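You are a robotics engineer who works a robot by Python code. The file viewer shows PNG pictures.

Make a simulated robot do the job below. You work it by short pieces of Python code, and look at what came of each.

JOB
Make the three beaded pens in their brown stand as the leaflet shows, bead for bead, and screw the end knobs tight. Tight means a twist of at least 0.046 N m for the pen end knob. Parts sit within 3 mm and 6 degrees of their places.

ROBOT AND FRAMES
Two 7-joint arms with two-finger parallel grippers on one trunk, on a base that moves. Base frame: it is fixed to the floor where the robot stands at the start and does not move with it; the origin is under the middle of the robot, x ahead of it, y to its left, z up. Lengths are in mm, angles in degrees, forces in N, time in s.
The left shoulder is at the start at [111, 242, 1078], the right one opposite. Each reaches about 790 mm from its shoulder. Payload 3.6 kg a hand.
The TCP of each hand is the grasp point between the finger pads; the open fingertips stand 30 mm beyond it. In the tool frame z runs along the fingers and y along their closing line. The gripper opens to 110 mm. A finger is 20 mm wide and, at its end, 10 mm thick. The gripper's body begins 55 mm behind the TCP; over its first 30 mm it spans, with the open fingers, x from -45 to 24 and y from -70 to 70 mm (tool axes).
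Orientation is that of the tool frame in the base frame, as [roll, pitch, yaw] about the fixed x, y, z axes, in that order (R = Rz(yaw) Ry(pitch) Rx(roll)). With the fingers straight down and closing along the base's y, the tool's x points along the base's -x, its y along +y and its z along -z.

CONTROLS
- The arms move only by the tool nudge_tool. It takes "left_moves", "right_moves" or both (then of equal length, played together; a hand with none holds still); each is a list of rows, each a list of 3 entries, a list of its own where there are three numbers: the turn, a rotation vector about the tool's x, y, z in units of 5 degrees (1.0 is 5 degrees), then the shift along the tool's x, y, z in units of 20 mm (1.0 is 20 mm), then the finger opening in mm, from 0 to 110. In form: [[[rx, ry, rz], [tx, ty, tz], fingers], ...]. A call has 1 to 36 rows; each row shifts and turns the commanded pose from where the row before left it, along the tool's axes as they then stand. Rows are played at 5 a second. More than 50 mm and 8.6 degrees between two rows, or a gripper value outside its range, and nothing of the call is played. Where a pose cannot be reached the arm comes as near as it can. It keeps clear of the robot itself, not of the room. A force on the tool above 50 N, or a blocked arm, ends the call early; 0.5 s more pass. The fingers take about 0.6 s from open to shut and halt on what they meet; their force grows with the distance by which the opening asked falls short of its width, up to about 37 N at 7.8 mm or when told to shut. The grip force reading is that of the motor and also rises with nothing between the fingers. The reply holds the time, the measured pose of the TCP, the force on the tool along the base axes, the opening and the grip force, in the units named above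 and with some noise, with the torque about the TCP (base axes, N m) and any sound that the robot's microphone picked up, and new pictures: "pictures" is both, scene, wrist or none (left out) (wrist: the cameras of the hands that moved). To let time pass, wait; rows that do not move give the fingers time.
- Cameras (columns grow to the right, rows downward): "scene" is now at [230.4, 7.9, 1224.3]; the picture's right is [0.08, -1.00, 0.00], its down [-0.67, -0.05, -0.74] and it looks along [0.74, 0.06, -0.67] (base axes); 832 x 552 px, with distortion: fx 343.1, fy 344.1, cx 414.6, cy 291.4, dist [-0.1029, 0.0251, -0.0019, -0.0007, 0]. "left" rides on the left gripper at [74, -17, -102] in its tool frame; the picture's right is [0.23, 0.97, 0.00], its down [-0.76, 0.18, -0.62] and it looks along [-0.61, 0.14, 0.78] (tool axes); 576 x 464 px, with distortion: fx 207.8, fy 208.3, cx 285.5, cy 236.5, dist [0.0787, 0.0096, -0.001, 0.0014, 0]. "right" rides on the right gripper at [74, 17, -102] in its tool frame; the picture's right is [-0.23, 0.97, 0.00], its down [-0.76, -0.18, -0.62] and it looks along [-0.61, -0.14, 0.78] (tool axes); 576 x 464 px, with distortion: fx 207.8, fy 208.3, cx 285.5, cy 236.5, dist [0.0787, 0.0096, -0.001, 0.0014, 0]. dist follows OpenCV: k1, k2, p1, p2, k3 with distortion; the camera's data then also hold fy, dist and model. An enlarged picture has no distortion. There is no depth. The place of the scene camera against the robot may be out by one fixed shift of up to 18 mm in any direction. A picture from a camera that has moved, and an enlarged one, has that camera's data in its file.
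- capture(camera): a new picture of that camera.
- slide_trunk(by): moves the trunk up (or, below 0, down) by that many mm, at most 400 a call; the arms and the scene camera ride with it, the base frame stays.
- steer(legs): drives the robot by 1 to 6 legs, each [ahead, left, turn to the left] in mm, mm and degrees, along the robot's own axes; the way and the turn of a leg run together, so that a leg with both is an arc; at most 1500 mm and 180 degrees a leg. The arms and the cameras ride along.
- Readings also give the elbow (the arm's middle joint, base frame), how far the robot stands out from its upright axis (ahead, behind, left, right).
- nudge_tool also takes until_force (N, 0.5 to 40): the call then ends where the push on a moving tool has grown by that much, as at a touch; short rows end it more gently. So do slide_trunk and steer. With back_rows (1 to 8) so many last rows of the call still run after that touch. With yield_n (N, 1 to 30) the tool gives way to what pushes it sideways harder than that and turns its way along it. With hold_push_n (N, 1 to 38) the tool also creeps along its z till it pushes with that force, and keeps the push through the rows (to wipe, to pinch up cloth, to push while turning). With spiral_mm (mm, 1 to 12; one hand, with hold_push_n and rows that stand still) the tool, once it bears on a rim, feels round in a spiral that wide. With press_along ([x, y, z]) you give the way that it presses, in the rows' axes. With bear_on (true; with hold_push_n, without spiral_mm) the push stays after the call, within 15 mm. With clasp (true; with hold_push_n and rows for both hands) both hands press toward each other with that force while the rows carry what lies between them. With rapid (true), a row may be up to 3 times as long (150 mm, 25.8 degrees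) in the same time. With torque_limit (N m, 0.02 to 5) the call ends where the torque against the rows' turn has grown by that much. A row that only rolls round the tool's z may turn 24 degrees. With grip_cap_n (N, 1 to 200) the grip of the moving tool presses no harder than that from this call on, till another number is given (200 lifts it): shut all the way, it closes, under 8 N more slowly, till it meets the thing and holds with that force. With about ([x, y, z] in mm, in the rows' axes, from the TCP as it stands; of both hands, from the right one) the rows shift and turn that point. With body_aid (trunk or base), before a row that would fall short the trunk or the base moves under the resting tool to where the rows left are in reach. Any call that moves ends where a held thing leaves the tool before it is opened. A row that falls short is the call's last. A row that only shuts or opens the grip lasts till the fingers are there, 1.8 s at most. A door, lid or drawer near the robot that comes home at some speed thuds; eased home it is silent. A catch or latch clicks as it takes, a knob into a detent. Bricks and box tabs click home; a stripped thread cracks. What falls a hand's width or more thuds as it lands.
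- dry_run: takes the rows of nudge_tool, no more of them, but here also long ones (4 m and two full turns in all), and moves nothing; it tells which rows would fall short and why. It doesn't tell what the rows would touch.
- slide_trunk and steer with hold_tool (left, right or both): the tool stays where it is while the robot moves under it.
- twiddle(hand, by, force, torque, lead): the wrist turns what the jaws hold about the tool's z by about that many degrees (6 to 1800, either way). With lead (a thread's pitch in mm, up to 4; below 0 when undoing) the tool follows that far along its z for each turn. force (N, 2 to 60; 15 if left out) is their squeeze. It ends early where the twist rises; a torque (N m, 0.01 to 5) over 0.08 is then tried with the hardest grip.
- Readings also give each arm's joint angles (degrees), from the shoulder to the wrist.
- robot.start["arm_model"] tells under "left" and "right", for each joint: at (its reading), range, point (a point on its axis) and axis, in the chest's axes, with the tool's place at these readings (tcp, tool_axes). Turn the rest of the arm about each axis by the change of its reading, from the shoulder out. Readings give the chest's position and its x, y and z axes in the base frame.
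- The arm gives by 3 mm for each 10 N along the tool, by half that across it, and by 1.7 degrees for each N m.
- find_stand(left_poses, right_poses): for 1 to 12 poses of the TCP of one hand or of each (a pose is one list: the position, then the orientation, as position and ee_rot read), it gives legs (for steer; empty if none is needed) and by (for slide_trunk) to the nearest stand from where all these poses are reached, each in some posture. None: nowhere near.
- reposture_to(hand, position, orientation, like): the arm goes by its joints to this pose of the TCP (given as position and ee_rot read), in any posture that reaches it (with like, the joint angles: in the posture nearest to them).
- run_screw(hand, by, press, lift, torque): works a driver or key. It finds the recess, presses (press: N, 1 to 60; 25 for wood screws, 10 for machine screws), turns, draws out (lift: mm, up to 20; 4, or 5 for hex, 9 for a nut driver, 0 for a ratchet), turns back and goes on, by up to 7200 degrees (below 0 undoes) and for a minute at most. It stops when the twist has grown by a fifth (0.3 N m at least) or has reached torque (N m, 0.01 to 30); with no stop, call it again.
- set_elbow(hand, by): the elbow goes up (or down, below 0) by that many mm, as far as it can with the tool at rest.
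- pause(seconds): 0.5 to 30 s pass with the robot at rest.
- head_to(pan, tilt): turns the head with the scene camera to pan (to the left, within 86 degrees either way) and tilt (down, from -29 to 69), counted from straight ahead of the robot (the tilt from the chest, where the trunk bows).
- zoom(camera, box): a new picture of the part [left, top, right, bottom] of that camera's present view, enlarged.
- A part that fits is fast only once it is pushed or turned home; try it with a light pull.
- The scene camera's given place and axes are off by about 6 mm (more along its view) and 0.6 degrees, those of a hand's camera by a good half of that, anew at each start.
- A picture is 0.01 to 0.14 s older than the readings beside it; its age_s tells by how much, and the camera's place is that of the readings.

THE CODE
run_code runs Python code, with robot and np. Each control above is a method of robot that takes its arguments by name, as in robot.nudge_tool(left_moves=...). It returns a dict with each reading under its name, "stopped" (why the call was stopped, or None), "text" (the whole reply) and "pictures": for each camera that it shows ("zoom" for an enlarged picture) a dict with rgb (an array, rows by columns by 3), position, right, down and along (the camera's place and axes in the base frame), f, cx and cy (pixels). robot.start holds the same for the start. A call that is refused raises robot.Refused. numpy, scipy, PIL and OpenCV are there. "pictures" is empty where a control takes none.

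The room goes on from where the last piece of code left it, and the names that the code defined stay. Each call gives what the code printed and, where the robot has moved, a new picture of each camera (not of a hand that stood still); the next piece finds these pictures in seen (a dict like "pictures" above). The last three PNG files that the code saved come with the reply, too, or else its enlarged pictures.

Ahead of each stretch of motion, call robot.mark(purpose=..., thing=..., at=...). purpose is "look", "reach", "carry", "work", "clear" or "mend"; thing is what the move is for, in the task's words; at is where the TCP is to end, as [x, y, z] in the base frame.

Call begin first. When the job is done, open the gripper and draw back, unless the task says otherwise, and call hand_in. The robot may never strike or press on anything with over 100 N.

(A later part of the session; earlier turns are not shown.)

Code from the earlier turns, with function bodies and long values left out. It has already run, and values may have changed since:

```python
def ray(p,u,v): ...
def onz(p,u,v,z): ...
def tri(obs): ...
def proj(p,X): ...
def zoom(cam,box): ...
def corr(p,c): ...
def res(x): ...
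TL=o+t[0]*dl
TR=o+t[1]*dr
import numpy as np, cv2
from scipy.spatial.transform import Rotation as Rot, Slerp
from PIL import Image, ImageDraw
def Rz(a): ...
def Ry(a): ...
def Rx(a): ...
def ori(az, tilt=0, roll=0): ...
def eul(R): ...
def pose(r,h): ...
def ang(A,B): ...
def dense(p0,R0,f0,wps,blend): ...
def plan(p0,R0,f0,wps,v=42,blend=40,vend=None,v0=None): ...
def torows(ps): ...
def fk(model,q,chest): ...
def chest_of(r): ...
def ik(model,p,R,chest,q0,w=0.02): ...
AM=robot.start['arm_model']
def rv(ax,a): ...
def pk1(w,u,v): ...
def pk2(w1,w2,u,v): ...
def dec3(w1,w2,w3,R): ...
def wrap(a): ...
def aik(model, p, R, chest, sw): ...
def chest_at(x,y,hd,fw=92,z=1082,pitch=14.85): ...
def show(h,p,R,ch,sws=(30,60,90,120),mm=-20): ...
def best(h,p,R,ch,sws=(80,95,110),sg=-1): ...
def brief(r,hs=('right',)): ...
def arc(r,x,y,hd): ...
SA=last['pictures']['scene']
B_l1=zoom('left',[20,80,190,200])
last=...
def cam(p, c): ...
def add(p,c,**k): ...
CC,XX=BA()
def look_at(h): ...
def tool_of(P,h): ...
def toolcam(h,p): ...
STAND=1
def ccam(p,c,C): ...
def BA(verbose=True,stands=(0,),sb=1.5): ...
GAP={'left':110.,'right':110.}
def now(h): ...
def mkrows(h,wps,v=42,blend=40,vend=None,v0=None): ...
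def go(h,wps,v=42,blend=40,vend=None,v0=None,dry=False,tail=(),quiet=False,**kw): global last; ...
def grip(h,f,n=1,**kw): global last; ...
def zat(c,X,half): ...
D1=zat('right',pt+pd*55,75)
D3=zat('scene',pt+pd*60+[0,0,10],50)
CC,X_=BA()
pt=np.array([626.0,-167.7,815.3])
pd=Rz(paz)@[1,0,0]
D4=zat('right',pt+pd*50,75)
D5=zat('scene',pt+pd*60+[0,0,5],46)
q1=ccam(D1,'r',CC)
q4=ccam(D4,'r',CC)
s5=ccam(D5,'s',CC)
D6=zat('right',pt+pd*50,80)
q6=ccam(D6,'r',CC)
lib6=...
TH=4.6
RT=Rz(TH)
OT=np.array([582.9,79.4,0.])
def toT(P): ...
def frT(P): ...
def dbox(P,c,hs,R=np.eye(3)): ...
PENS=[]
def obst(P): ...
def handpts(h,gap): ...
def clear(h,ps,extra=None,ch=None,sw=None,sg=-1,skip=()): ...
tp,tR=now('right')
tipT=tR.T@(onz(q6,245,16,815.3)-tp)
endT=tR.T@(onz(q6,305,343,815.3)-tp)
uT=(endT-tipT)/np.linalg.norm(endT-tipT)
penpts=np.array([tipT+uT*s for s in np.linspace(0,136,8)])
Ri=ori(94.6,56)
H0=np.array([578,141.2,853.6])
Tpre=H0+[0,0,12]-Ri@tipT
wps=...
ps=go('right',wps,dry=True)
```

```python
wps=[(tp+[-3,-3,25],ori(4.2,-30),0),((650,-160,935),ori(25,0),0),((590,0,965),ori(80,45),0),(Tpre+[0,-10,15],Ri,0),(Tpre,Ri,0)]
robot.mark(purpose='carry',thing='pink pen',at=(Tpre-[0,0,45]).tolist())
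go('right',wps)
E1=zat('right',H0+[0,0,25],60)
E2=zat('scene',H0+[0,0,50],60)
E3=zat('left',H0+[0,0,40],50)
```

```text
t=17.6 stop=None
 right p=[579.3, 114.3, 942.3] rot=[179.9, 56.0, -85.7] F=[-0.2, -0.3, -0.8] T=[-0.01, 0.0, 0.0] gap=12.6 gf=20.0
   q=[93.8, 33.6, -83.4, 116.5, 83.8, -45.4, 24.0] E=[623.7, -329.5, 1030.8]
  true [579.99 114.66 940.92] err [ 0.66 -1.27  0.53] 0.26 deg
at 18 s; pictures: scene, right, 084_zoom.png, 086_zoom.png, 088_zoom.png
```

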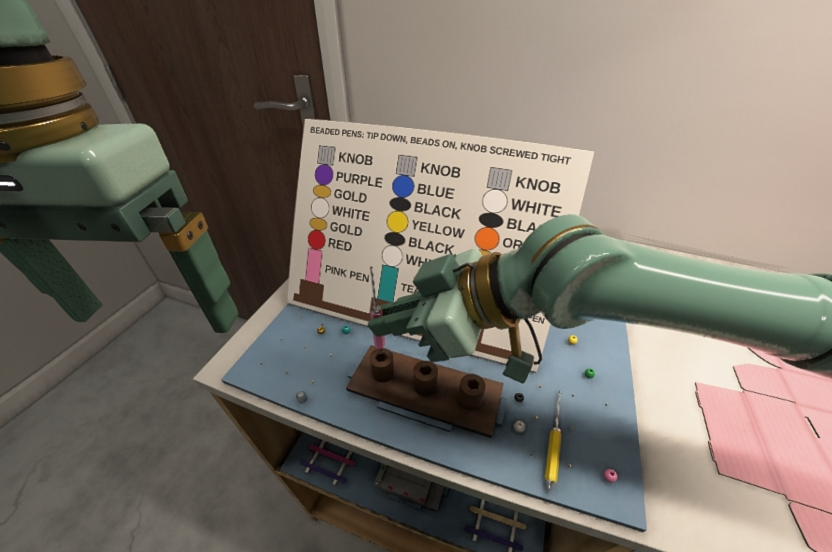

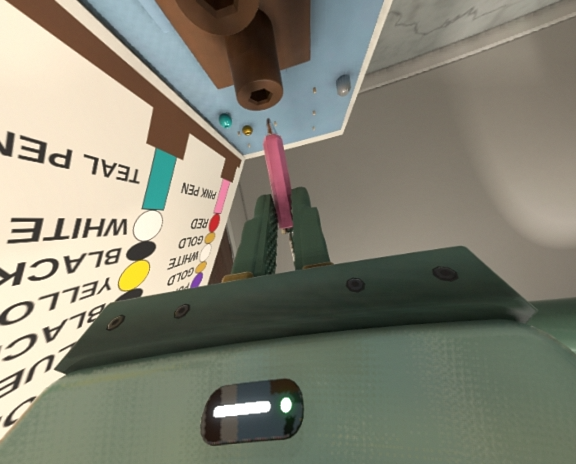

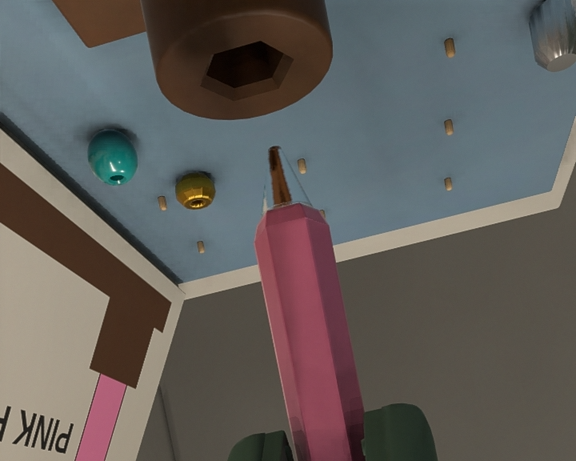

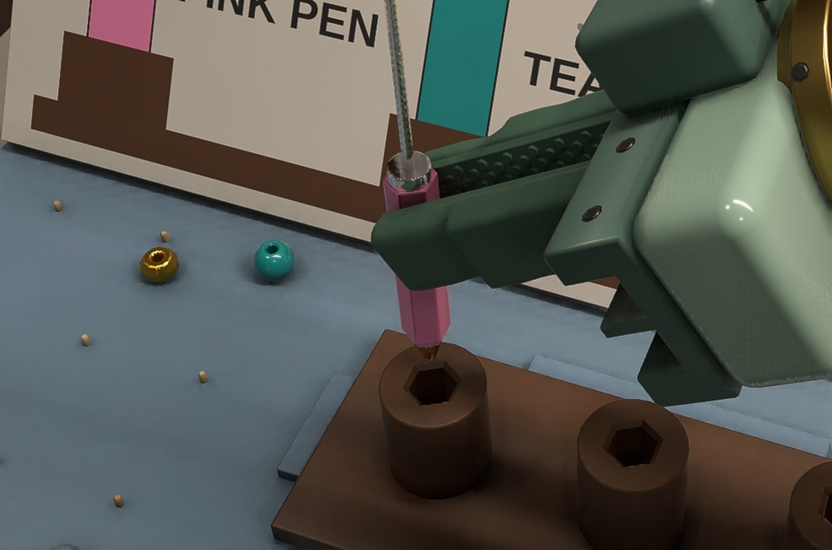

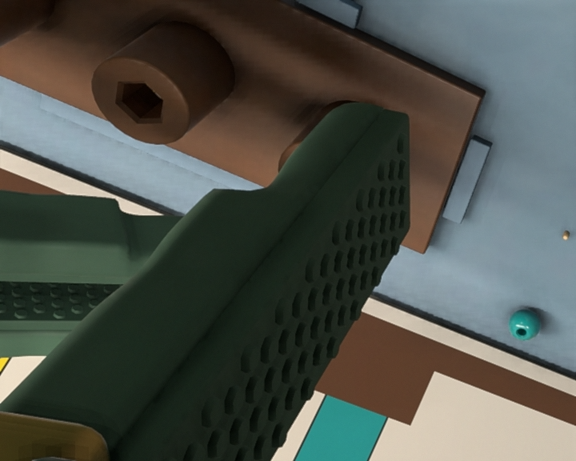

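```python
e1=ccam(E1,'r',CC);e2=ccam(E2,'s',CC)
tp,tR=now('right')
tip,_=tri([(e1,275,146),(e2,431,362)]);hole,_2=tri([(e1,247.5,71),(e2,433,382)])
print(tip,_,hole,_2,tip-hole, tp+tR@tipT)
E4=zat('scene',H0+[0,0,85],62); e4=ccam(E4,'s',CC)
E5=zat('right',tp+tR@endT,40); e5=ccam(E5,'r',CC)
print(proj(e4,tp+tR@(tipT+uT*136.5)),proj(e4,tp+tR@(tipT+uT*77.7)),proj(e4,tp+tR@tipT))
print(proj(e5,tp+tR@(tipT+uT*77.7)),proj(e5,tp+tR@(tipT+uT*60)))
```

```text
[577.74 140.69 865.34] [0.25, 0.25] [580.46 142.72 850.89] [0.2, 0.2] [-2.72 -2.03 14.45] [578.73 140.06 866.17]
[406.91  78.05] [425.47 256.52] [445.   444.38]
[288.62 221.71] [262.85  81.28]
at 18 s; pictures: 092_zoom.png, 094_zoom.png
```

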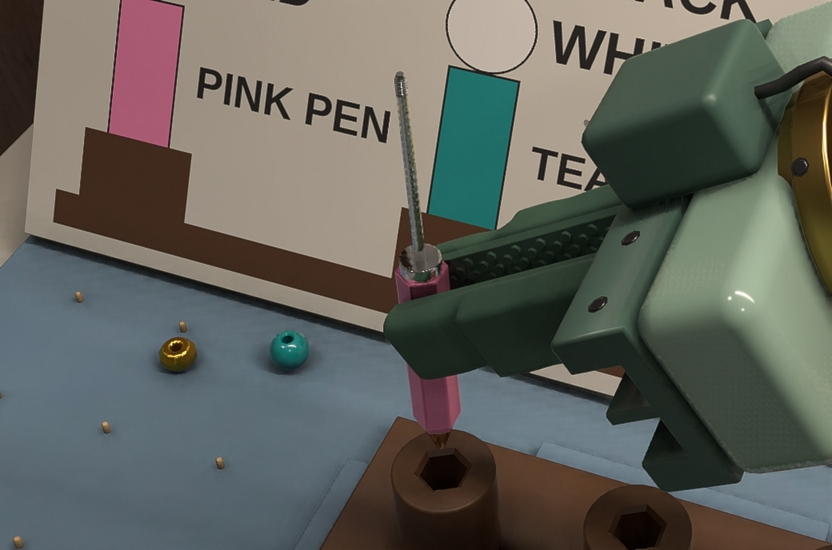

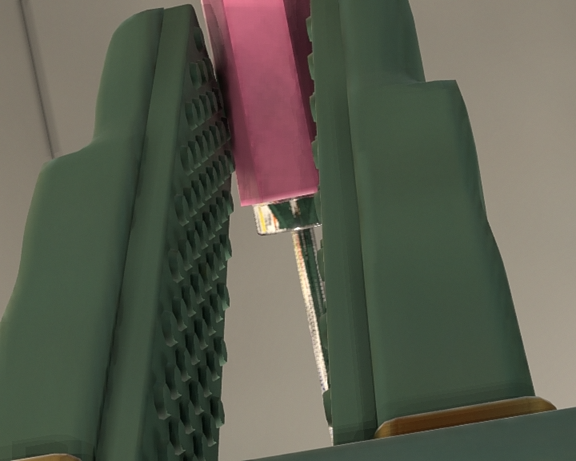

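```python
add(E1,'r',hole0=(247.5,71),teal=(113,157),gold=(195,190),knob=(555,35),peg=(449,47),peg2=(448,184),peg5=(302,166),peg3=(201,247))
T1_=tp+[2.7,2.0,-12]
robot.mark(purpose='carry',thing='pink pen',at=(T1_-[0,0,40]).tolist())
p0,R0=now('right')
ps=[(p0,R0,0)]+[(T1_+[0,0,dz],Ri,0) for dz in (6,2,-2,-6,-10,-14,-18,-22,-26,-29,-32,-34,-36,-38,-40,-42,-44)]
last=robot.nudge_tool(right_moves=torows(ps),until_force=5,pictures='none');brief(last)
tp2,tR2=now('right');print(tp2,tp2-tp,tp2+tR2@tipT)
E6=zat('scene',H0+[0,0,40],62)
E7=zat('right',H0+[0,0,10],60)
```

```text
t=21.5 stop=stopped in row 17 (right hand): the force on the tool changed by as much as was asked; the commanded pose now lies on the row's line, as far along as the tool got
 right p=[582.4, 116.2, 890.9] rot=[179.8, 56.1, -85.3] F=[-0.2, 0.1, 2.0] T=[0.1, 0.02, -0.01] gap=12.6 gf=19.4
   q=[87.2, 33.2, -85.1, 113.5, 78.6, -41.2, 18.7] E=[611.7, -331.5, 996.8]
[582.8  116.91 890.69] [  2.81   2.24 -50.23] [581.23 142.51 816.02]
at 22 s; pictures: scene, right, 099_zoom.png, 101_zoom.png
```

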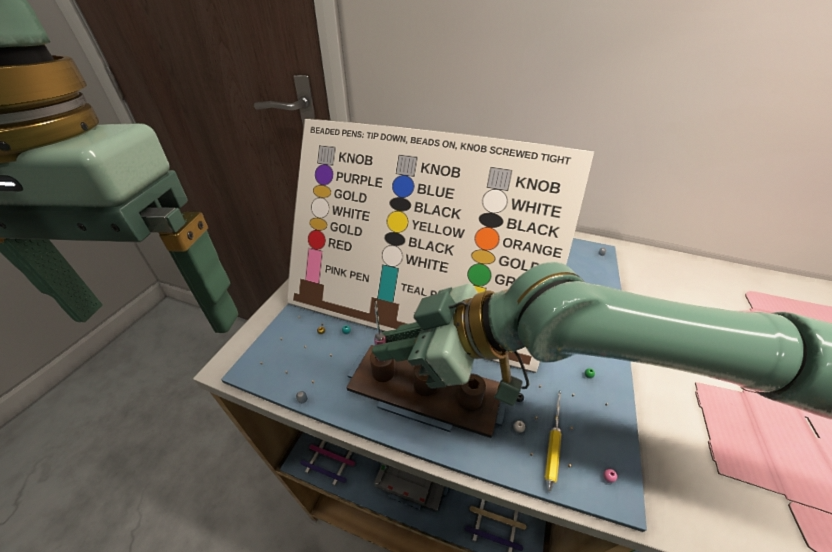

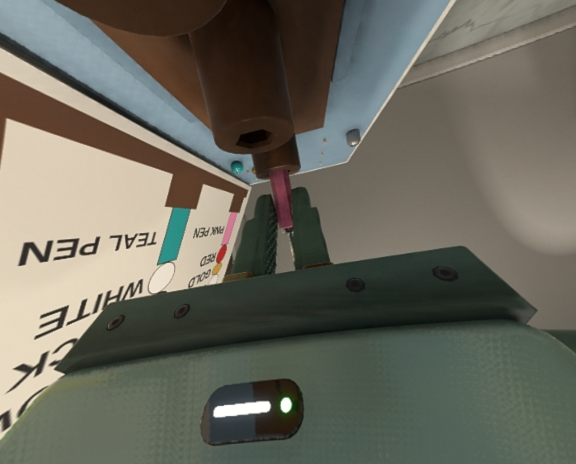

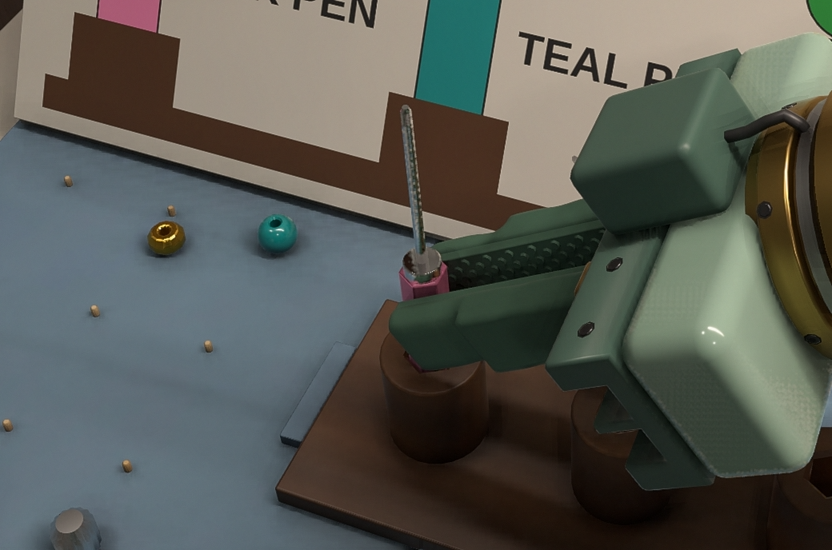

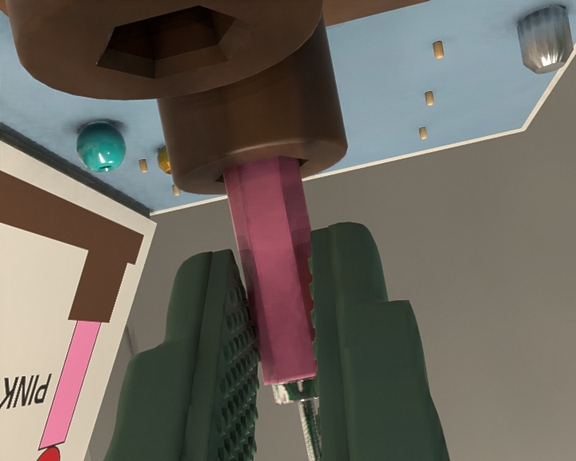

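```python
add(E7,'r',teal=(101,147),knob=(545,38),peg=(438,49),peg2=(423,133))
add(D4,'r',pegA=(319,142),peg9=(521,95),green=(460,300))
CC,X_=BA();XX.update(X_)
PENS[:]=[61.8]
yt=XX['ytip'].copy();yd=XX['yrod']-yt;yd[2]=0;yd/=np.linalg.norm(yd);yaz=np.degrees(np.arctan2(yd[1],yd[0]))
Tg=yt+yd*74.5;Tg[2]=840.2;print(Tg,yaz)
GAP['right']=12.6
wps=[(tp2-Ri[:,2]*30+[0,0,10],Ri,28),((600,0,950),ori(70,35),28),(Tg+[5,0,70],ori(yaz+8,-22),24),(Tg+[0,0,25],ori(yaz,-34),24)]
GAP['right']=28
ps=go('right',wps,dry=True)
print(clear('right',ps[2:],None,chest_of(last),100))
```

```text
s [ 0.39 -0.51  4.54  0.11 -0.29  0.28]
r [0.8  0.31 3.5  0.09 0.17 0.22]
l [ 1.44  0.46 -6.15 -0.07 -0.05  0.23]
sw [-1.78 -9.39 -2.83]
b0 [-1.27  0.41  0.08]
[810.01 814.76   0.65] 47.804305275016624 341
pinkb [ 557.8 -162.8  814.8]; white [577.3 -51.  814.8]; black [620.4 -41.7 812.9]; green [ 696.8 -128.1  814.8]; teal [628.  234.8 814.7]; gold [611.8 272.7 811.6]; knob [500.1 224.  814.5]; hole0 [579.8 142.3 851.7]; hole1 [583.7  79.7 852.7]; ytip [513.9 -99.2 815.3]; yrod [650.9 -91.6 814. ]; leafBR [671.4 -56.  811.6]; yellow [752.  -98.1 814.2]; ptip [ 626.2 -167.4  814.8]; prod [ 762.6 -156.8  816.6]; hole2 [588.5  18.2 853. ]; knob2 [1029.1 -134.9  812.4]; blue [ 872.5 -116.3  814.8]; matBR [1076.1 -162.4  805.3]
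[588.27 -95.05 840.2 ] 3.165089926391121
19 rows; every row is in reach
{'joint-': (8, 17), 'hand-pen61': (21.7, 0), 'hand-table': (25.7, 17), 'arm-leaf': (36.0, 17), 'hand-stand': (40.8, 0), 'wrist-leaf': (41.4, 17), 'hand-leaf': (44.2, 17)}
at 22 s; pictures: scene
```

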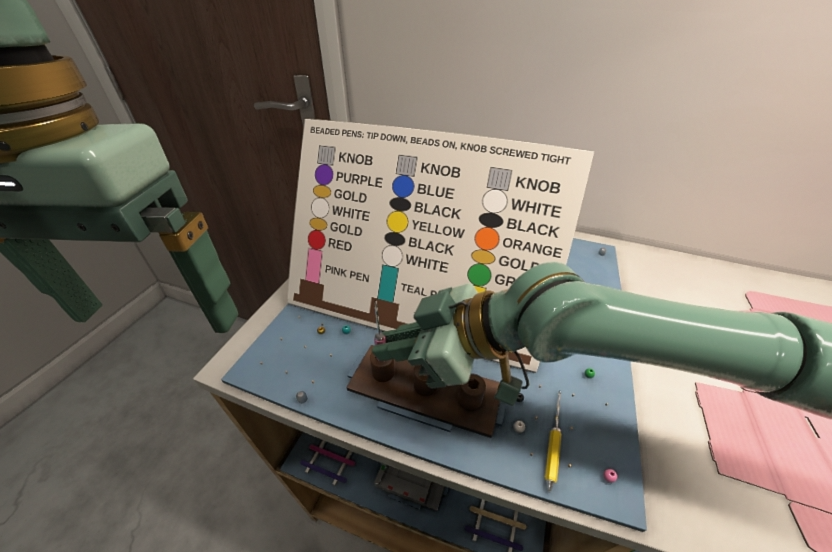

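```python
print(clear('right',[(Tg,ori(yaz,-34),24)],None,chest_of(last),100))
robot.mark(purpose='clear',thing='pink pen',at=wps[0][0].tolist())
grip('right',28)
robot.mark(purpose='reach',thing='yellow pen',at=Tg.tolist())
go('right',wps)
F1=zat('right',yt+yd*55,85)
F2=zat('scene',yt+yd*60+[0,0,5],60)
F3=zat('scene',H0+[0,0,45],55)
```

```text
{'hand-table': (0.7, 0), 'joint-': (11, 0), 'arm-leaf': (24.7, 0), 'wrist-leaf': (30.1, 0), 'hand-leaf': (31.8, 0), 'hand-stand': (40.1, 0)}
grip: gap 27.7 force 0.0 F [0.2, 0.3, -0.6] None 
t=26.3 stop=None
 right p=[588.6, -95.0, 868.0] rot=[-179.8, -33.9, -177.1] F=[0.0, -0.1, 1.1] T=[0.02, 0.05, 0.04] gap=24.8 gf=0.1
   q=[115.1, 37.9, -113.8, 100.8, 158.3, -98.1, 99.4] E=[616.0, -354.7, 1114.8]
  true [589.76 -94.44 866.12] err [1.48 0.61 0.92] 0.24 deg
at 26 s; pictures: scene, right, 112_zoom.png, 114_zoom.png, 116_zoom.png
```

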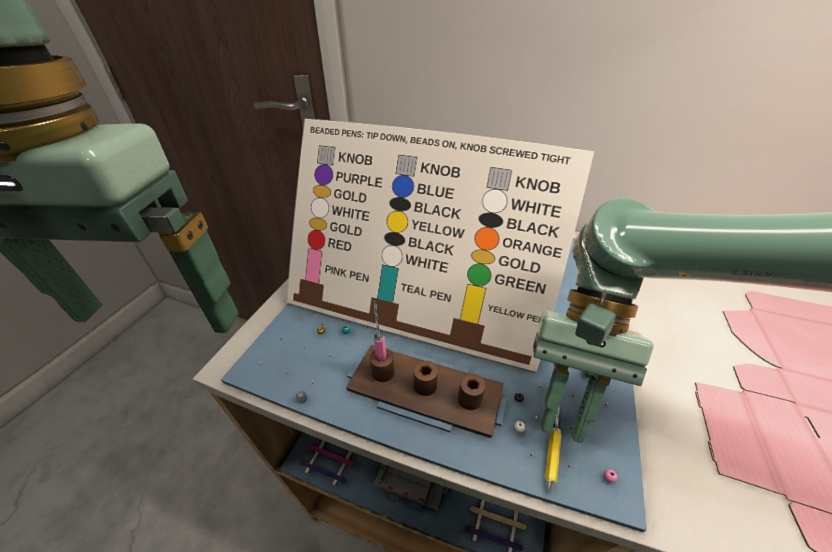

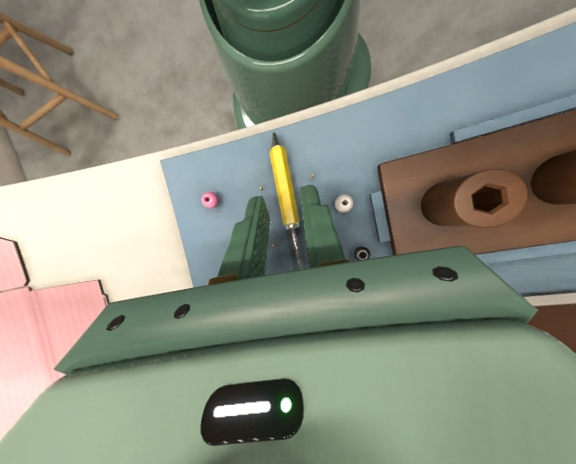

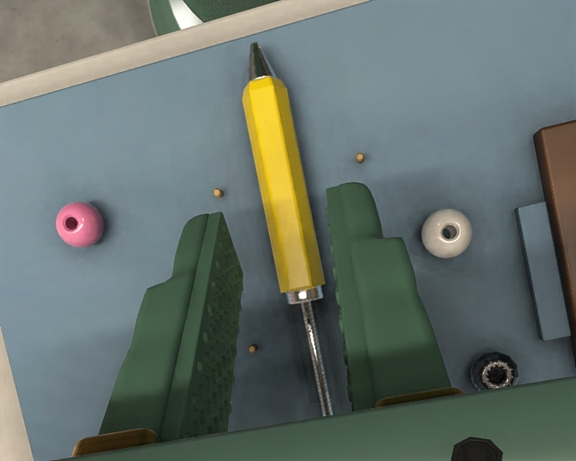

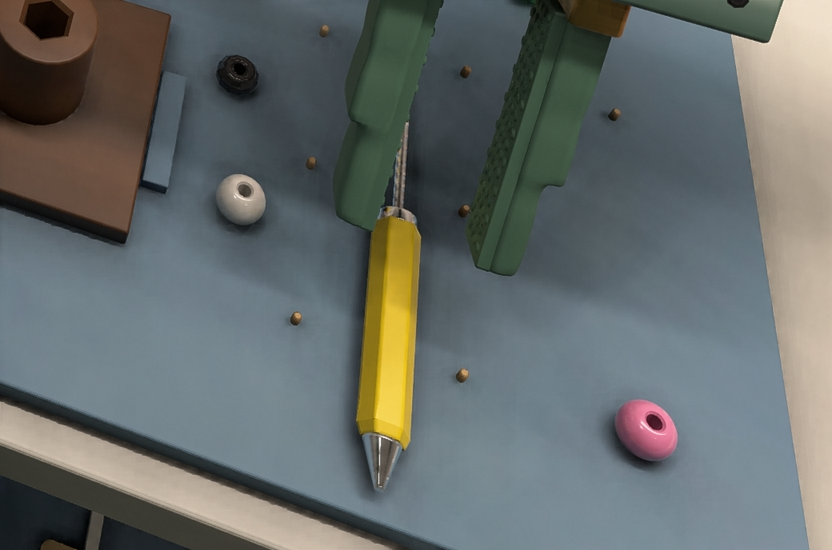

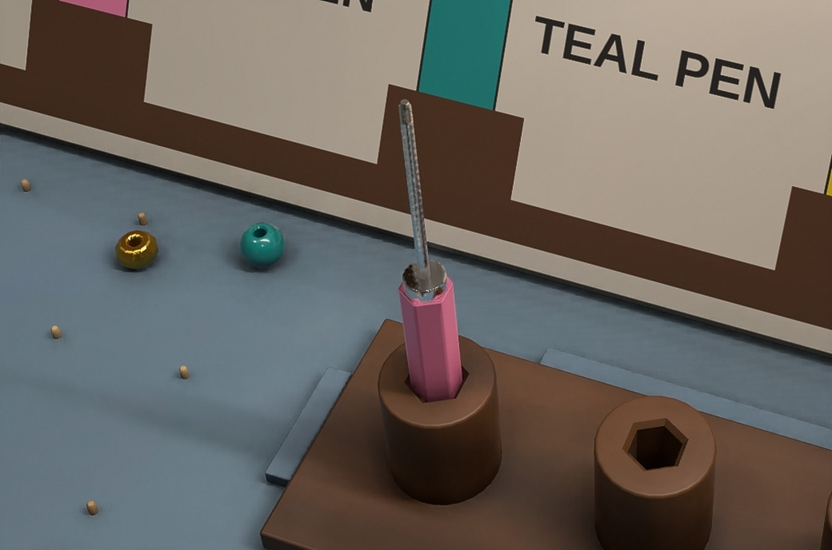

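```python
add(F1,'r',ytip=(255,43),pinkb=(80,224),white=(446.5,233),peg6=(360,157),peg7=(218.5,192),black=(494,372))
add(F2,'s',ytip=(380,490),pinkb=(646,430),white=(241,199),peg6=(296,318),peg7=(462,375),black=(238,75),peg8=(325,31),peg9=(466,72),pegA=(615,114),hole2=(46,19))
f1=ccam(F1,'r',CC)
A=[onz(f1,*uv,814.8) for uv in[(255,43),(303,288),(305,302),(328,415)]];print(A)
yt=A[0];yd=A[3]-A[0];yd/=np.linalg.norm(yd);yaz=np.degrees(np.arctan2(yd[1],yd[0]))
Tg=yt+yd*74.5;Tg[2]=840.3;print(Tg,yaz)
go('right',[(Tg,ori(yaz,-34),24)],v=14,vend=4)
grip('right',0)
F4=zat('right',yt+yd*50,80)
F5=zat('scene',yt+yd*60+[0,0,5],56)
print(now('right')[0])
```

```text
[array([514.44, -98.64, 814.8 ]), array([587.61, -94.57, 814.8 ]), array([591.88, -94.56, 814.8 ]), array([627.19, -92.34, 814.8 ])]
[588.82 -94.48 840.3 ] 3.1978608004065108
t=27.4 stop=None
 right p=[587.6, -95.2, 841.0] rot=[-179.9, -33.8, -177.1] F=[-0.4, -0.1, 0.3] T=[0.01, -0.01, -0.01] gap=24.8 gf=0.1
   q=[111.7, 37.6, -114.0, 100.2, 154.4, -95.5, 97.7] E=[619.8, -355.4, 1098.0]
  true [587.74 -95.48 841.94] err [-1.08 -0.99  1.64] 0.35 deg
grip: gap 12.5 force 19.5 F [0.0, -0.3, 1.7] None 
[587.   -94.21 840.5 ]
at 29 s; pictures: scene, right, 124_zoom.png, 126_zoom.png
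```

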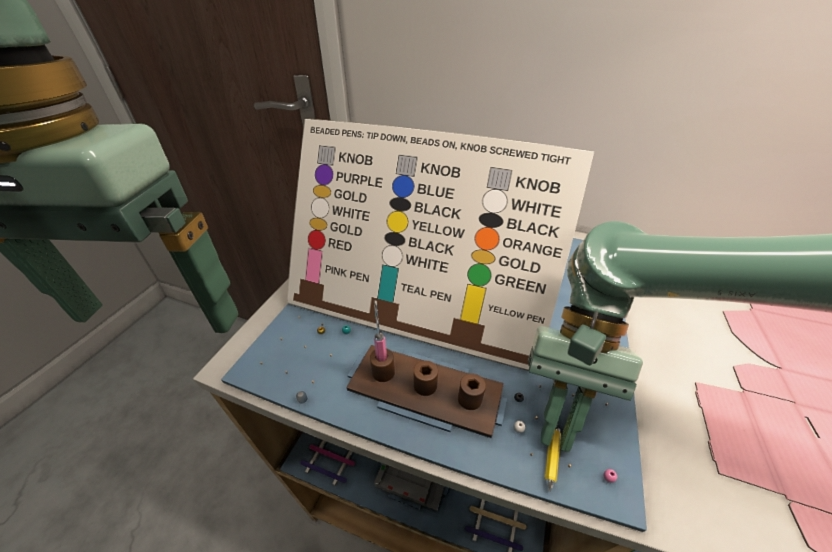

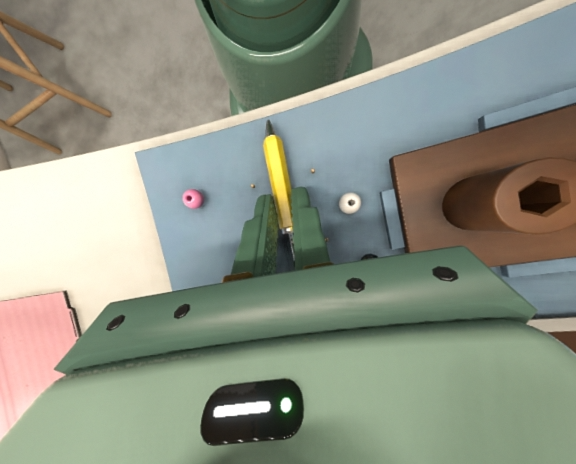

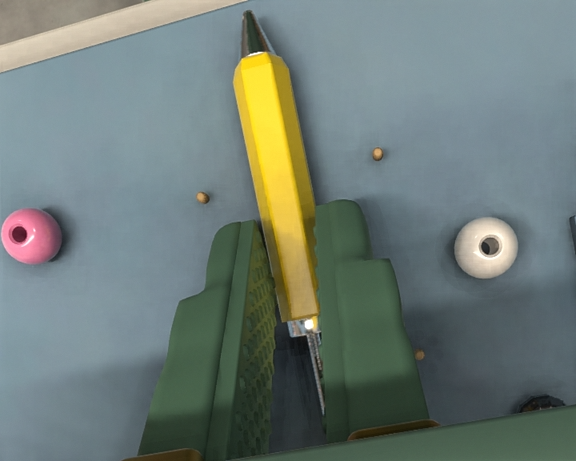

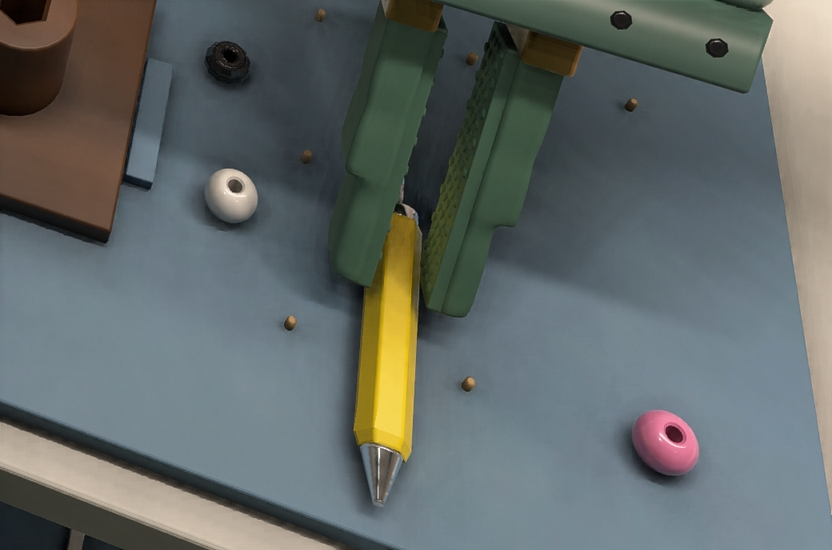

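```python
lib7=r'''
CMD={};NAV={}
def sync(h,r=None):
    p,R=now(h)
    r=r or last
    if h+'_position' in r:
        p2,R2=pose(r,h);p=(p+p2)/2
    CMD[h]=(p,R);NAV[h]=1
def fuse(h):
    p,R=now(h);p2,R2=pose(last,h);pc,Rc=CMD[h]
    e=(p+p2)/2-pc;eR=Rot.from_matrix(R@Rc.T).as_rotvec()
    NAV[h]=min(NAV[h]+1,5);g=1/NAV[h]
    CMD[h]=(pc+g*e,Rot.from_rotvec(g*eR).as_matrix()@Rc)
    return p-pc,p2-pc,np.degrees(eR)
def play(h,ps,quiet=False,check=True,**kw):
    global last
    rows=torows(ps)
    if check:
        d=robot.dry_run(**{h+'_moves':rows[:36]})
        if d['text']!='every row is in reach': raise RuntimeError(d['text'])
    for i in range(0,len(rows),36):
        last=robot.nudge_tool(**{h+'_moves':rows[i:i+36]},pictures='none',**kw)
        if last['stopped']: break
    GAP[h]=rows[-1][2]
    if last['stopped']: sync(h);e=None
    else:
        CMD[h]=ps[-1][:2];e=fuse(h)
    if not quiet: brief(last,(h,));print('  cmd',CMD[h][0],'err',e)
    for k in last:
        if 'sound' in k or 'heard' in k: print(k,last[k])
    return last
def path(h,wps,**k): return plan(*CMD[h],GAP[h],wps,**k)
def go(h,wps,v=42,blend=40,vend=None,v0=None,pre=(),tail=(),**kw):
    p0,R0=CMD[h]
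    if pre:
        ps=[(p0,R0,GAP[h])]+[(p0,R0,f) for f in pre]+plan(p0,R0,pre[-1],wps,v=v,blend=blend,vend=vend,v0=v0)[1:]
    else: ps=path(h,wps,v=v,blend=blend,vend=vend,v0=v0)
    ps=ps+[(ps[-1][0],ps[-1][1],f) for f in tail]
    return play(h,ps,**kw)
def dry(h,ps): return robot.dry_run(**{h+'_moves':torows(ps)[:36]})['text']
def grip(h,f,n=1,**kw):
    global last
    last=robot.nudge_tool(**{h+'_moves':[[[0,0,0],[0,0,0],float(f)]]*n},pictures='none',**kw);GAP[h]=f
    e=fuse(h)
    print('grip: gap',last[h+'_finger_gap'],'force',last[h+'_grip_force'],'F',last[h+'_force'],last['stopped'],e[0],e[1])
    return last
def wcam(P,h):
    # hand picture placed by the tracked pose
    T=cam(toolcam(h,P),CC[h[0]]);p,R=CMD[h];q=dict(T);q['position']=p+R@T['position'];q['rgb']=P['rgb']
    for k in('right','down','along'):q[k]=R@T[k]
    return q
'''
exec(lib7)
CMD['right']=(np.array([587.5,-94.9,841.1]),now('right')[1]);NAV['right']=3
tp,tR=CMD['right'];print(eul(tR))
T4=cam(toolcam('right',F4),CC['r']);f4=wcam(F4,'right')
tipT=tR.T@(onz(f4,248,11,814.8)-tp);endT=tR.T@(onz(f4,304,335,814.8)-tp)
uT=(endT-tipT)/np.linalg.norm(endT-tipT);print(tipT,endT,uT,np.degrees(np.arctan2(-uT[2],-uT[0])))
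penpts=np.array([tipT+uT*s for s in np.linspace(0,136,8)])
H2=np.array([590.3,19.3,851.7]);Ri=ori(94.6,56)
Tpre=H2+[0,0,12]-Ri@tipT;print(Tpre)
wps=[(tp+[-2,-2,28],ori(3.2,-32),0),((585,-85,935),ori(30,0),0),((590,-30,962),ori(85,50),0),(Tpre+[0,-4,10],Ri,0),(Tpre,Ri,0)]
ps=path('right',wps);print(len(ps),dry('right',ps),clear('right',ps[1:],penpts,chest_of(last),100))
```

```text
[ 179.77  -34.01 -176.7 ]
[46.6  -0.05 63.17] [-17.94  -1.76  19.61] [-0.83 -0.02 -0.56] 34.01409433842831
[592.36  -6.93 937.66]
20 every row is in reach {'joint-': (8, 14), 'load-stand': (9.7, 18), 'hand-table': (19.6, 0), 'load-table': (22.3, 0), 'arm-leaf': (39.4, 0), 'wrist-leaf': (45.2, 0), 'hand-leaf': (45.6, 0), 'load-leaf': (48.3, 0), 'hand-stand': (55.0, 0)}
at 29 s; pictures: scene
```

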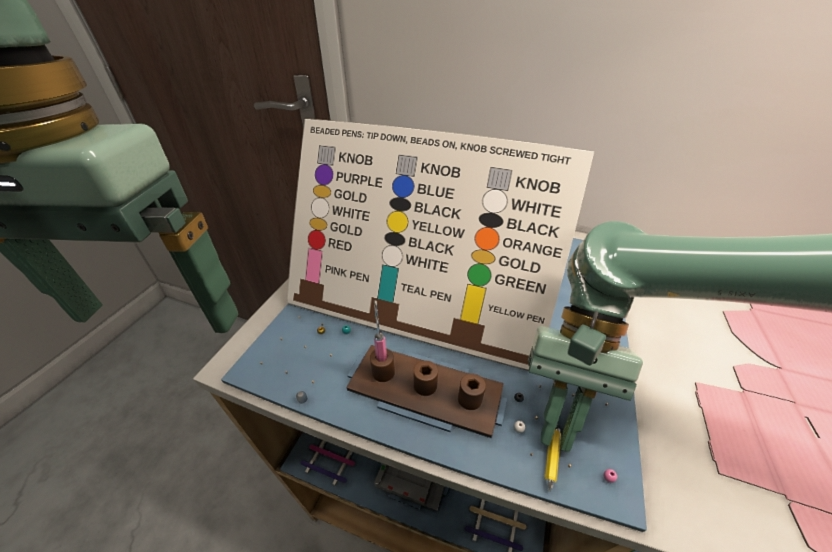

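```python
robot.mark(purpose='carry',thing='yellow pen',at=(Tpre-[0,0,48]).tolist())
go('right',wps)
G1=zat('right',H2+[0,0,15],48)
G2=zat('scene',H2+[0,0,30],46)
```

```text
t=32.9 stop=None
 right p=[591.2, -7.7, 938.3] rot=[-179.7, 55.7, -85.3] F=[0.3, 0.6, -0.4] T=[0.01, -0.01, 0.01] gap=12.5 gf=20.0
   q=[92.5, 57.6, -82.8, 128.9, 98.8, -41.8, 4.4] E=[578.5, -453.5, 1043.7]
  cmd [592.15  -7.   937.8 ] err (array([-0.57,  0.23,  0.49]), array([-1.16, -0.77,  0.64]), array([-0.27, -0.26, -0.17]))
at 33 s; pictures: scene, right, 136_zoom.png, 138_zoom.png
```

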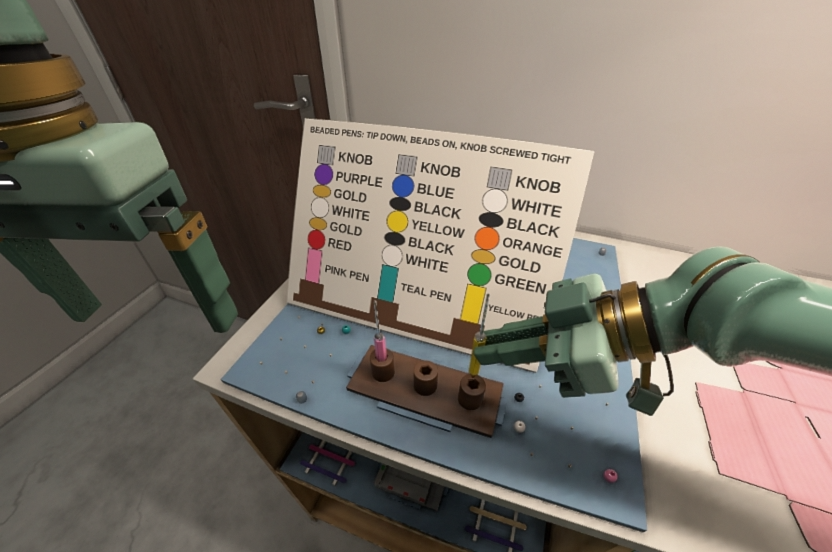

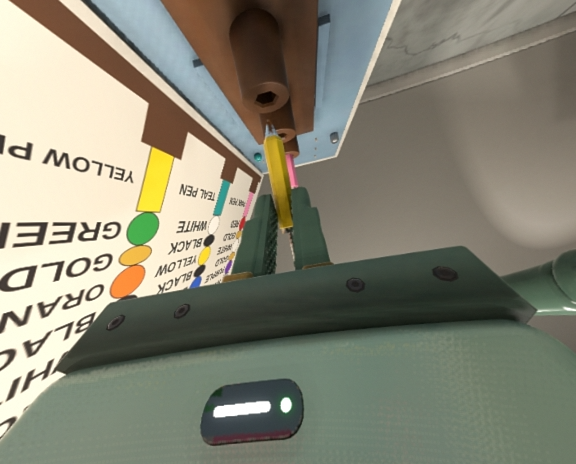

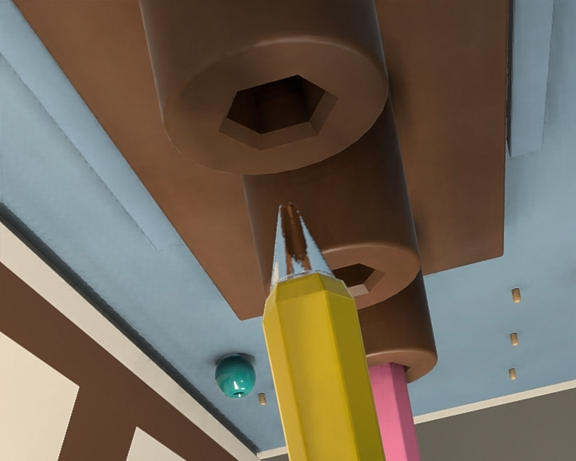

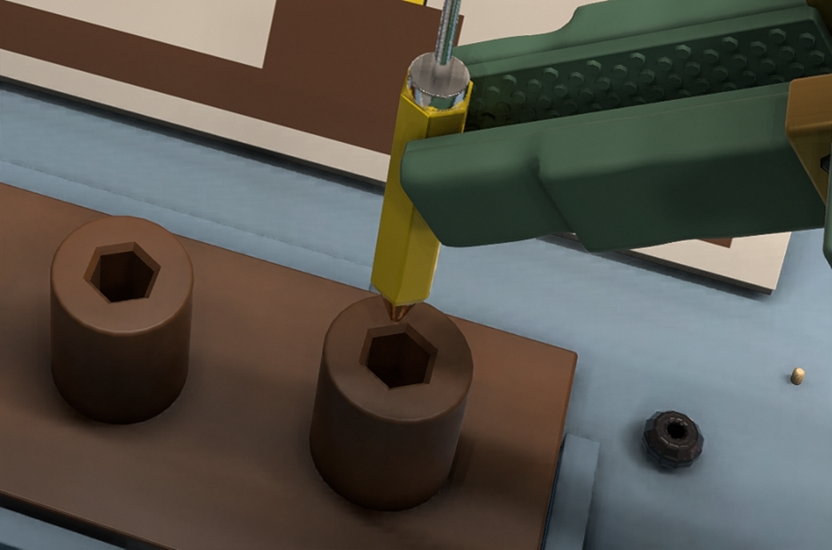

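```python
g1=wcam(G1,'right');g2=ccam(G2,'s',CC)
tp,tR=CMD['right']
tip,_=tri([(g1,289,204),(g2,397,320)]);hole,_2=tri([(g1,277.5,113),(g2,398,354)])
print(tip,_,hole,_2,tip-hole, tp+tR@tipT)
d=hole-tip
assert np.linalg.norm(d[:2])<5
T1_=tp+d
ps=[(tp,tR,0)]+[(T1_+[0,0,dz],Ri,0) for dz in (8,3,-1,-5,-10,-15,-20,-25,-29,-32,-34,-36,-38,-40)]
play('right',ps,until_force=5)
print(CMD['right'][0]+Ri@tipT)
G3=zat('scene',H2+[0,0,50],62)
```

```text
[589.81  19.61 863.67] [0.11, 0.11] [589.18  17.93 852.33] [0.45, 0.45] [ 0.63  1.68 11.34] [590.19  19.15 863.81]
t=36.4 stop=stopped in row 14 (right hand): the force on the tool changed by as much as was asked; the commanded pose now lies on the row's line, as far along as the tool got
 right p=[590.7, -9.5, 890.8] rot=[-179.7, 56.1, -84.9] F=[-1.1, -0.3, 1.7] T=[0.02, 0.04, 0.01] gap=12.5 gf=19.7
   q=[85.3, 57.5, -84.4, 127.0, 93.3, -36.9, -1.2] E=[572.4, -455.3, 1018.3]
  cmd [591.39  -8.84 890.44] err None
[589.32  17.39 816.48]
at 36 s; pictures: scene, right, 144_zoom.png
```

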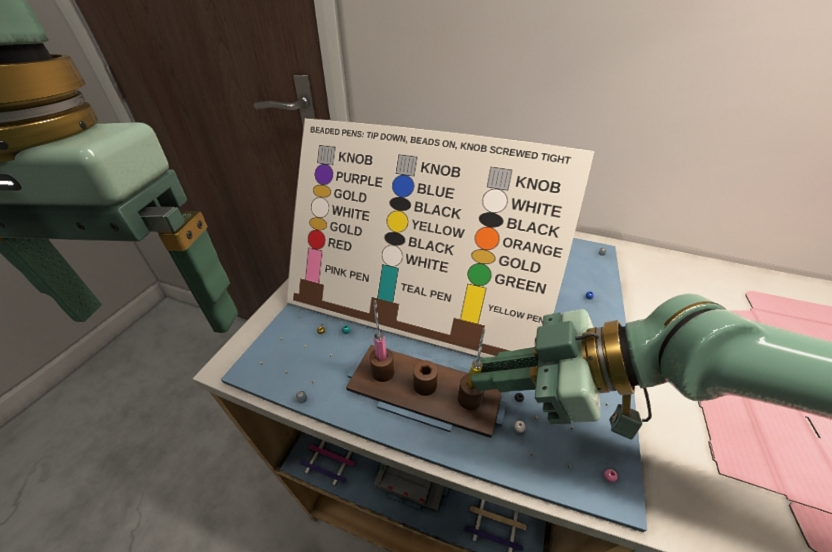

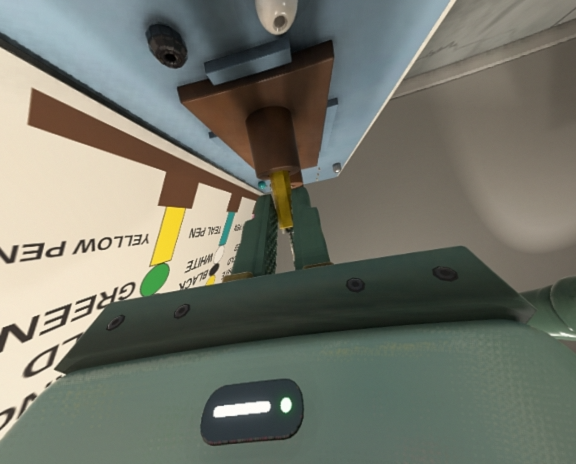

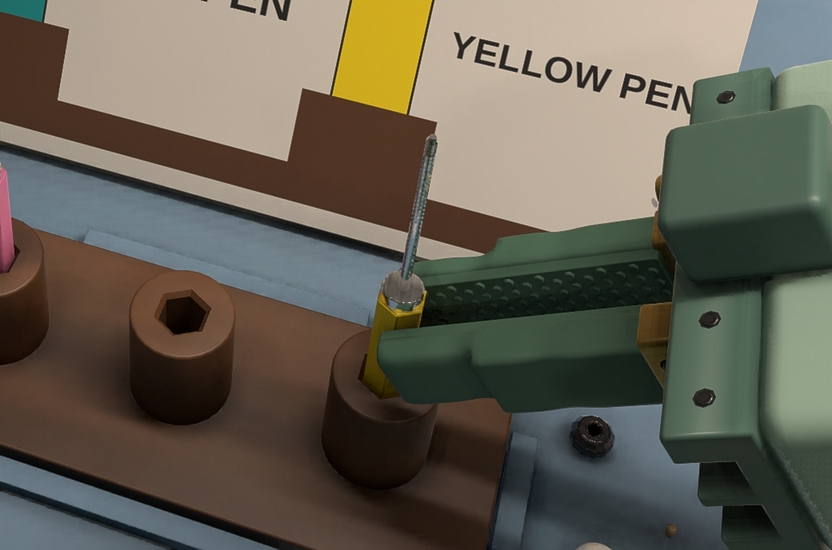

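```python
lib8=r'''
def shot(c,X,mm=18):
    # enlarged picture round X, with the corrected camera place
    P=robot.capture(camera=c)['pictures'][c];P['st']=STAND
    q=wcam(P,c) if c!='scene' else ccam(P,'s',CC)
    u,v=proj(q,X);H,W=P['rgb'].shape[:2];half=max(H/12+1,mm*1.4*P['f']/np.linalg.norm(X-q['position']))
    hw=half*W/H;u=np.clip(u,hw,W-hw);v=np.clip(v,half,H-half)
    z=zoom(c,[u-hw,v-half,u+hw,v+half]);z['st']=STAND
    q=wcam(z,c) if c!='scene' else ccam(z,'s',CC)
    q['rgb']=z['rgb'];q['raw']=z;return q
def view(q,X,mm=18,n=500):
    o=np.array(q['position']);al=np.array(X)-o;d=np.linalg.norm(al);al/=d
    rt=np.cross(al,[0,0,1.]);rt/=np.linalg.norm(rt);dn=np.cross(al,rt)
    f=n/2/mm*d;V={'position':o,'right':rt,'down':dn,'along':al,'f':f,'cx':n/2,'cy':n/2,'d':d}
    K=lambda p:np.array([[p['f'],0,p['cx']],[0,p['f'],p['cy']],[0,0,1.]])
    Hm=K(q)@np.array([q['right'],q['down'],q['along']])@np.c_[rt,dn,al]@np.linalg.inv(K(V))
    V['rgb']=cv2.warpPerspective(np.ascontiguousarray(q['rgb']),Hm,(n,n),flags=cv2.INTER_CUBIC|cv2.WARP_INVERSE_MAP)
    return V
def circ(V,rmm,c0=None,search=5,ry=1.0):
    # circle (or ellipse of height ratio ry) by edge strength
    from scipy.ndimage import map_coordinates,gaussian_filter
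    from scipy.optimize import minimize
    im=V['rgb'].astype(float);s=V['f']/V['d'];c0=np.array([V['cx'],V['cy']] if c0 is None else c0,float)
    gx=np.stack([gaussian_filter(im[...,k],1.6,order=(0,1)) for k in range(3)],-1);gy=np.stack([gaussian_filter(im[...,k],1.6,order=(1,0)) for k in range(3)],-1)
    a=np.linspace(0,2*np.pi,120,endpoint=False);ca,sa=np.cos(a),np.sin(a)
    def sc(x):
        co=[x[1]+x[2]*ry*sa,x[0]+x[2]*ca]
        g=np.stack([map_coordinates(gx[...,k],co,order=1)*ca+map_coordinates(gy[...,k],co,order=1)*sa for k in range(3)],-1)
        return -np.sqrt(np.minimum(np.linalg.norm(g,axis=1),12)).mean()
    G=[(c0[0]+i,c0[1]+j,rmm*s*k) for i in np.arange(-search*s,search*s+1,3) for j in np.arange(-search*s,search*s+1,3) for k in(1,)]
    G=sorted(G,key=sc)[:6]
    b=min([minimize(sc,g,method='Nelder-Mead',options={'initial_simplex':np.vstack([g,np.array(g)+2*np.eye(3)])}) for g in G],key=lambda r:r.fun)
    V.setdefault('marks',[]).append(('c',*b.x,ry));return b.x
def sheet(Vs,name='v.png'):
    ims=[]
    for V in Vs:
        im=Image.fromarray(np.ascontiguousarray(V['rgb']));D=ImageDraw.Draw(im)
        for m in V.get('marks',[]):
            if m[0]=='c':
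                for t in np.linspace(0,2*np.pi,36,endpoint=False):
                    x=m[1]+m[3]*np.cos(t);y=m[2]+m[3]*m[4]*np.sin(t);D.ellipse([x-1,y-1,x+1,y+1],fill=(255,0,255))
            D.line([m[1]-5,m[2],m[1]+5,m[2]],fill=(255,0,0));D.line([m[1],m[2]-5,m[1],m[2]+5],fill=(255,0,0))
        n=im.size[0]
        for t in range(0,n,50):
            D.line([t,0,t,6],fill=(255,255,0));D.line([0,t,6,t],fill=(255,255,0));D.text((t+2,6),str(t),fill=(255,255,0));D.text((8,t),str(t),fill=(255,255,0))
        ims.append(np.array(im))
    Image.fromarray(np.hstack(ims)).save(name)
def mark(V,X): V.setdefault('marks',[]).append(('x',*proj(V,X)))
'''
exec(lib8)
PENS[:]=[61.8,-61.8]
tp,tR=CMD['right']
B=XX['green'].copy();Rg=ori(60);Tg=np.r_[B[:2],840.5]
wps=[(tp-Ri[:,2]*35+[0,0,8],Ri,28),((665,-115,905),ori(68,12),26),(Tg+[0,0,22],Rg,24)]
ps=plan(tp,tR,28,wps+[(Tg,Rg,24)]);print(len(ps),dry('right',ps),clear('right',ps[2:],None,chest_of(last),100))
robot.mark(purpose='clear',thing='yellow pen',at=wps[0][0].tolist())
grip('right',28)
robot.mark(purpose='reach',thing='green bead',at=Tg.tolist())
go('right',wps)
V=view(shot('right',B),B,16);c=circ(V,6.8);print(c,c[2]/V['f']*V['d'],onz(V,c[0],c[1],814.8))
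V2=view(shot('scene',B),B,16);c2=circ(V2,6.8);print(c2,c2[2]/V2['f']*V2['d'],tri([(V,*c[:2]),(V2,*c2[:2])]))
sheet([V,V2])
```

```text
13 every row is in reach {'hand-table': (1.5, 10), 'joint-': (14, 0), 'hand-pen-61': (22.4, 0), 'hand-leaf': (29.7, 10), 'hand-stand': (43.7, 0), 'wrist-leaf': (46.0, 10)}
grip: gap 27.6 force 0.0 F [0.2, -0.4, 0.0] None [-2.08  1.47 -0.19] [-0.49  0.24 -0.24]
t=39.6 stop=None
 right p=[697.6, -129.0, 863.0] rot=[-179.9, -0.6, -120.0] F=[0.7, 0.5, 1.2] T=[-0.01, 0.04, 0.02] gap=24.4 gf=0.0
   q=[110.5, 47.1, -102.0, 105.2, 121.9, -98.5, 47.7] E=[606.6, -401.0, 1098.5]
  cmd [ 697.14 -128.49  862.68] err (array([ 1.19, -1.33,  0.58]), array([ 0.78, -0.87,  0.5 ]), array([-0.51,  0.14, -0.03]))
[168.3  259.63 108.15] 6.921420242950051 [ 692.54 -125.06  814.8 ]
[290.36 246.45  84.68] 5.419637304338943 (array([ 689.82, -128.3 ,  822.65]), [0.32, 0.32])
at 40 s; pictures: scene, right, v.png
```

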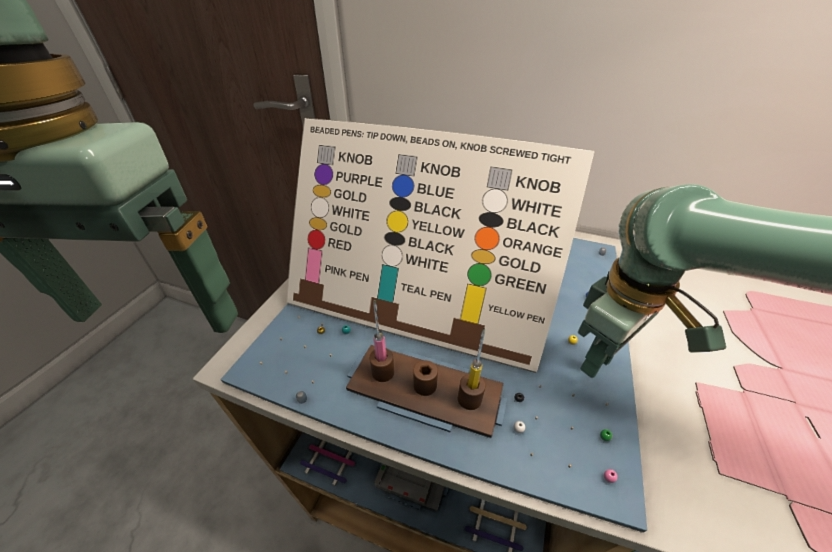

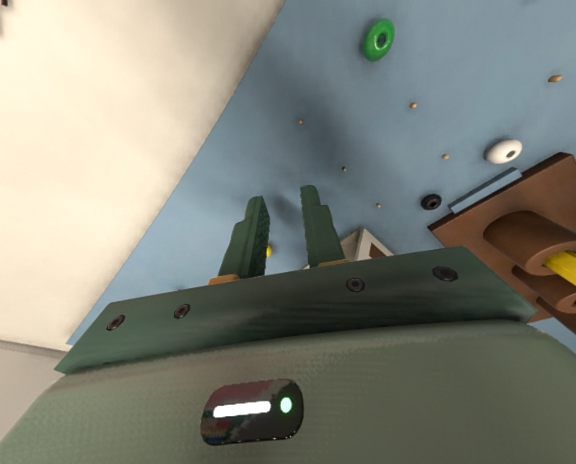

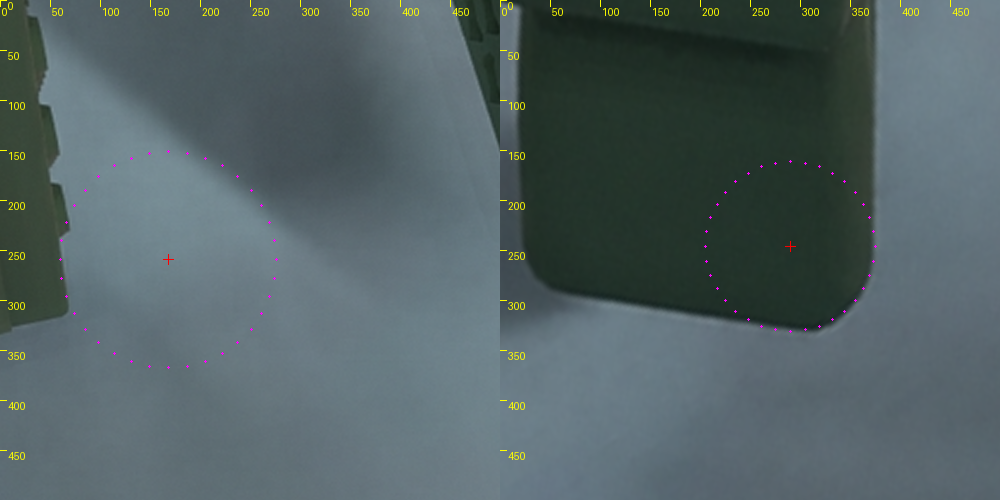

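```python
PS_=dict(seen['scene']);PS_['st']=1
B=onz(ccam(PS_,'s',CC),606,435,814.8);print(B)
V=view(shot('right',B),B,16);c=circ(V,6.9);print(c,c[2]/V['f']*V['d'],onz(V,c[0],c[1],814.8))
V2=view(shot('scene',B),B,16);c2=circ(V2,6.9);print(c2,c2[2]/V2['f']*V2['d'],tri([(V,*c[:2]),(V2,*c2[:2])]))
sheet([V,V2])
im=Image.fromarray(PS_['rgb']).resize((1248,828));D=ImageDraw.Draw(im)
for n in('white','black','yellow','blue','knob2','gold','teal','knob','pinkb'):
    u,v=proj(ccam(PS_,'s',CC),XX[n])*1.5;D.ellipse([u-12,v-12,u+12,v+12],outline=(255,0,0))
im.save('chk.png')
```

```text
[ 607.55 -154.84  814.8 ]
[256.46 260.4  109.89] 7.032919680311245 [ 608.36 -154.89  814.8 ]
[252.8  252.18 110.54] 7.074410544869846 (array([ 608.01, -154.97,  813.95]), [0.27, 0.27])
at 40 s; pictures: v.png, chk.png
```

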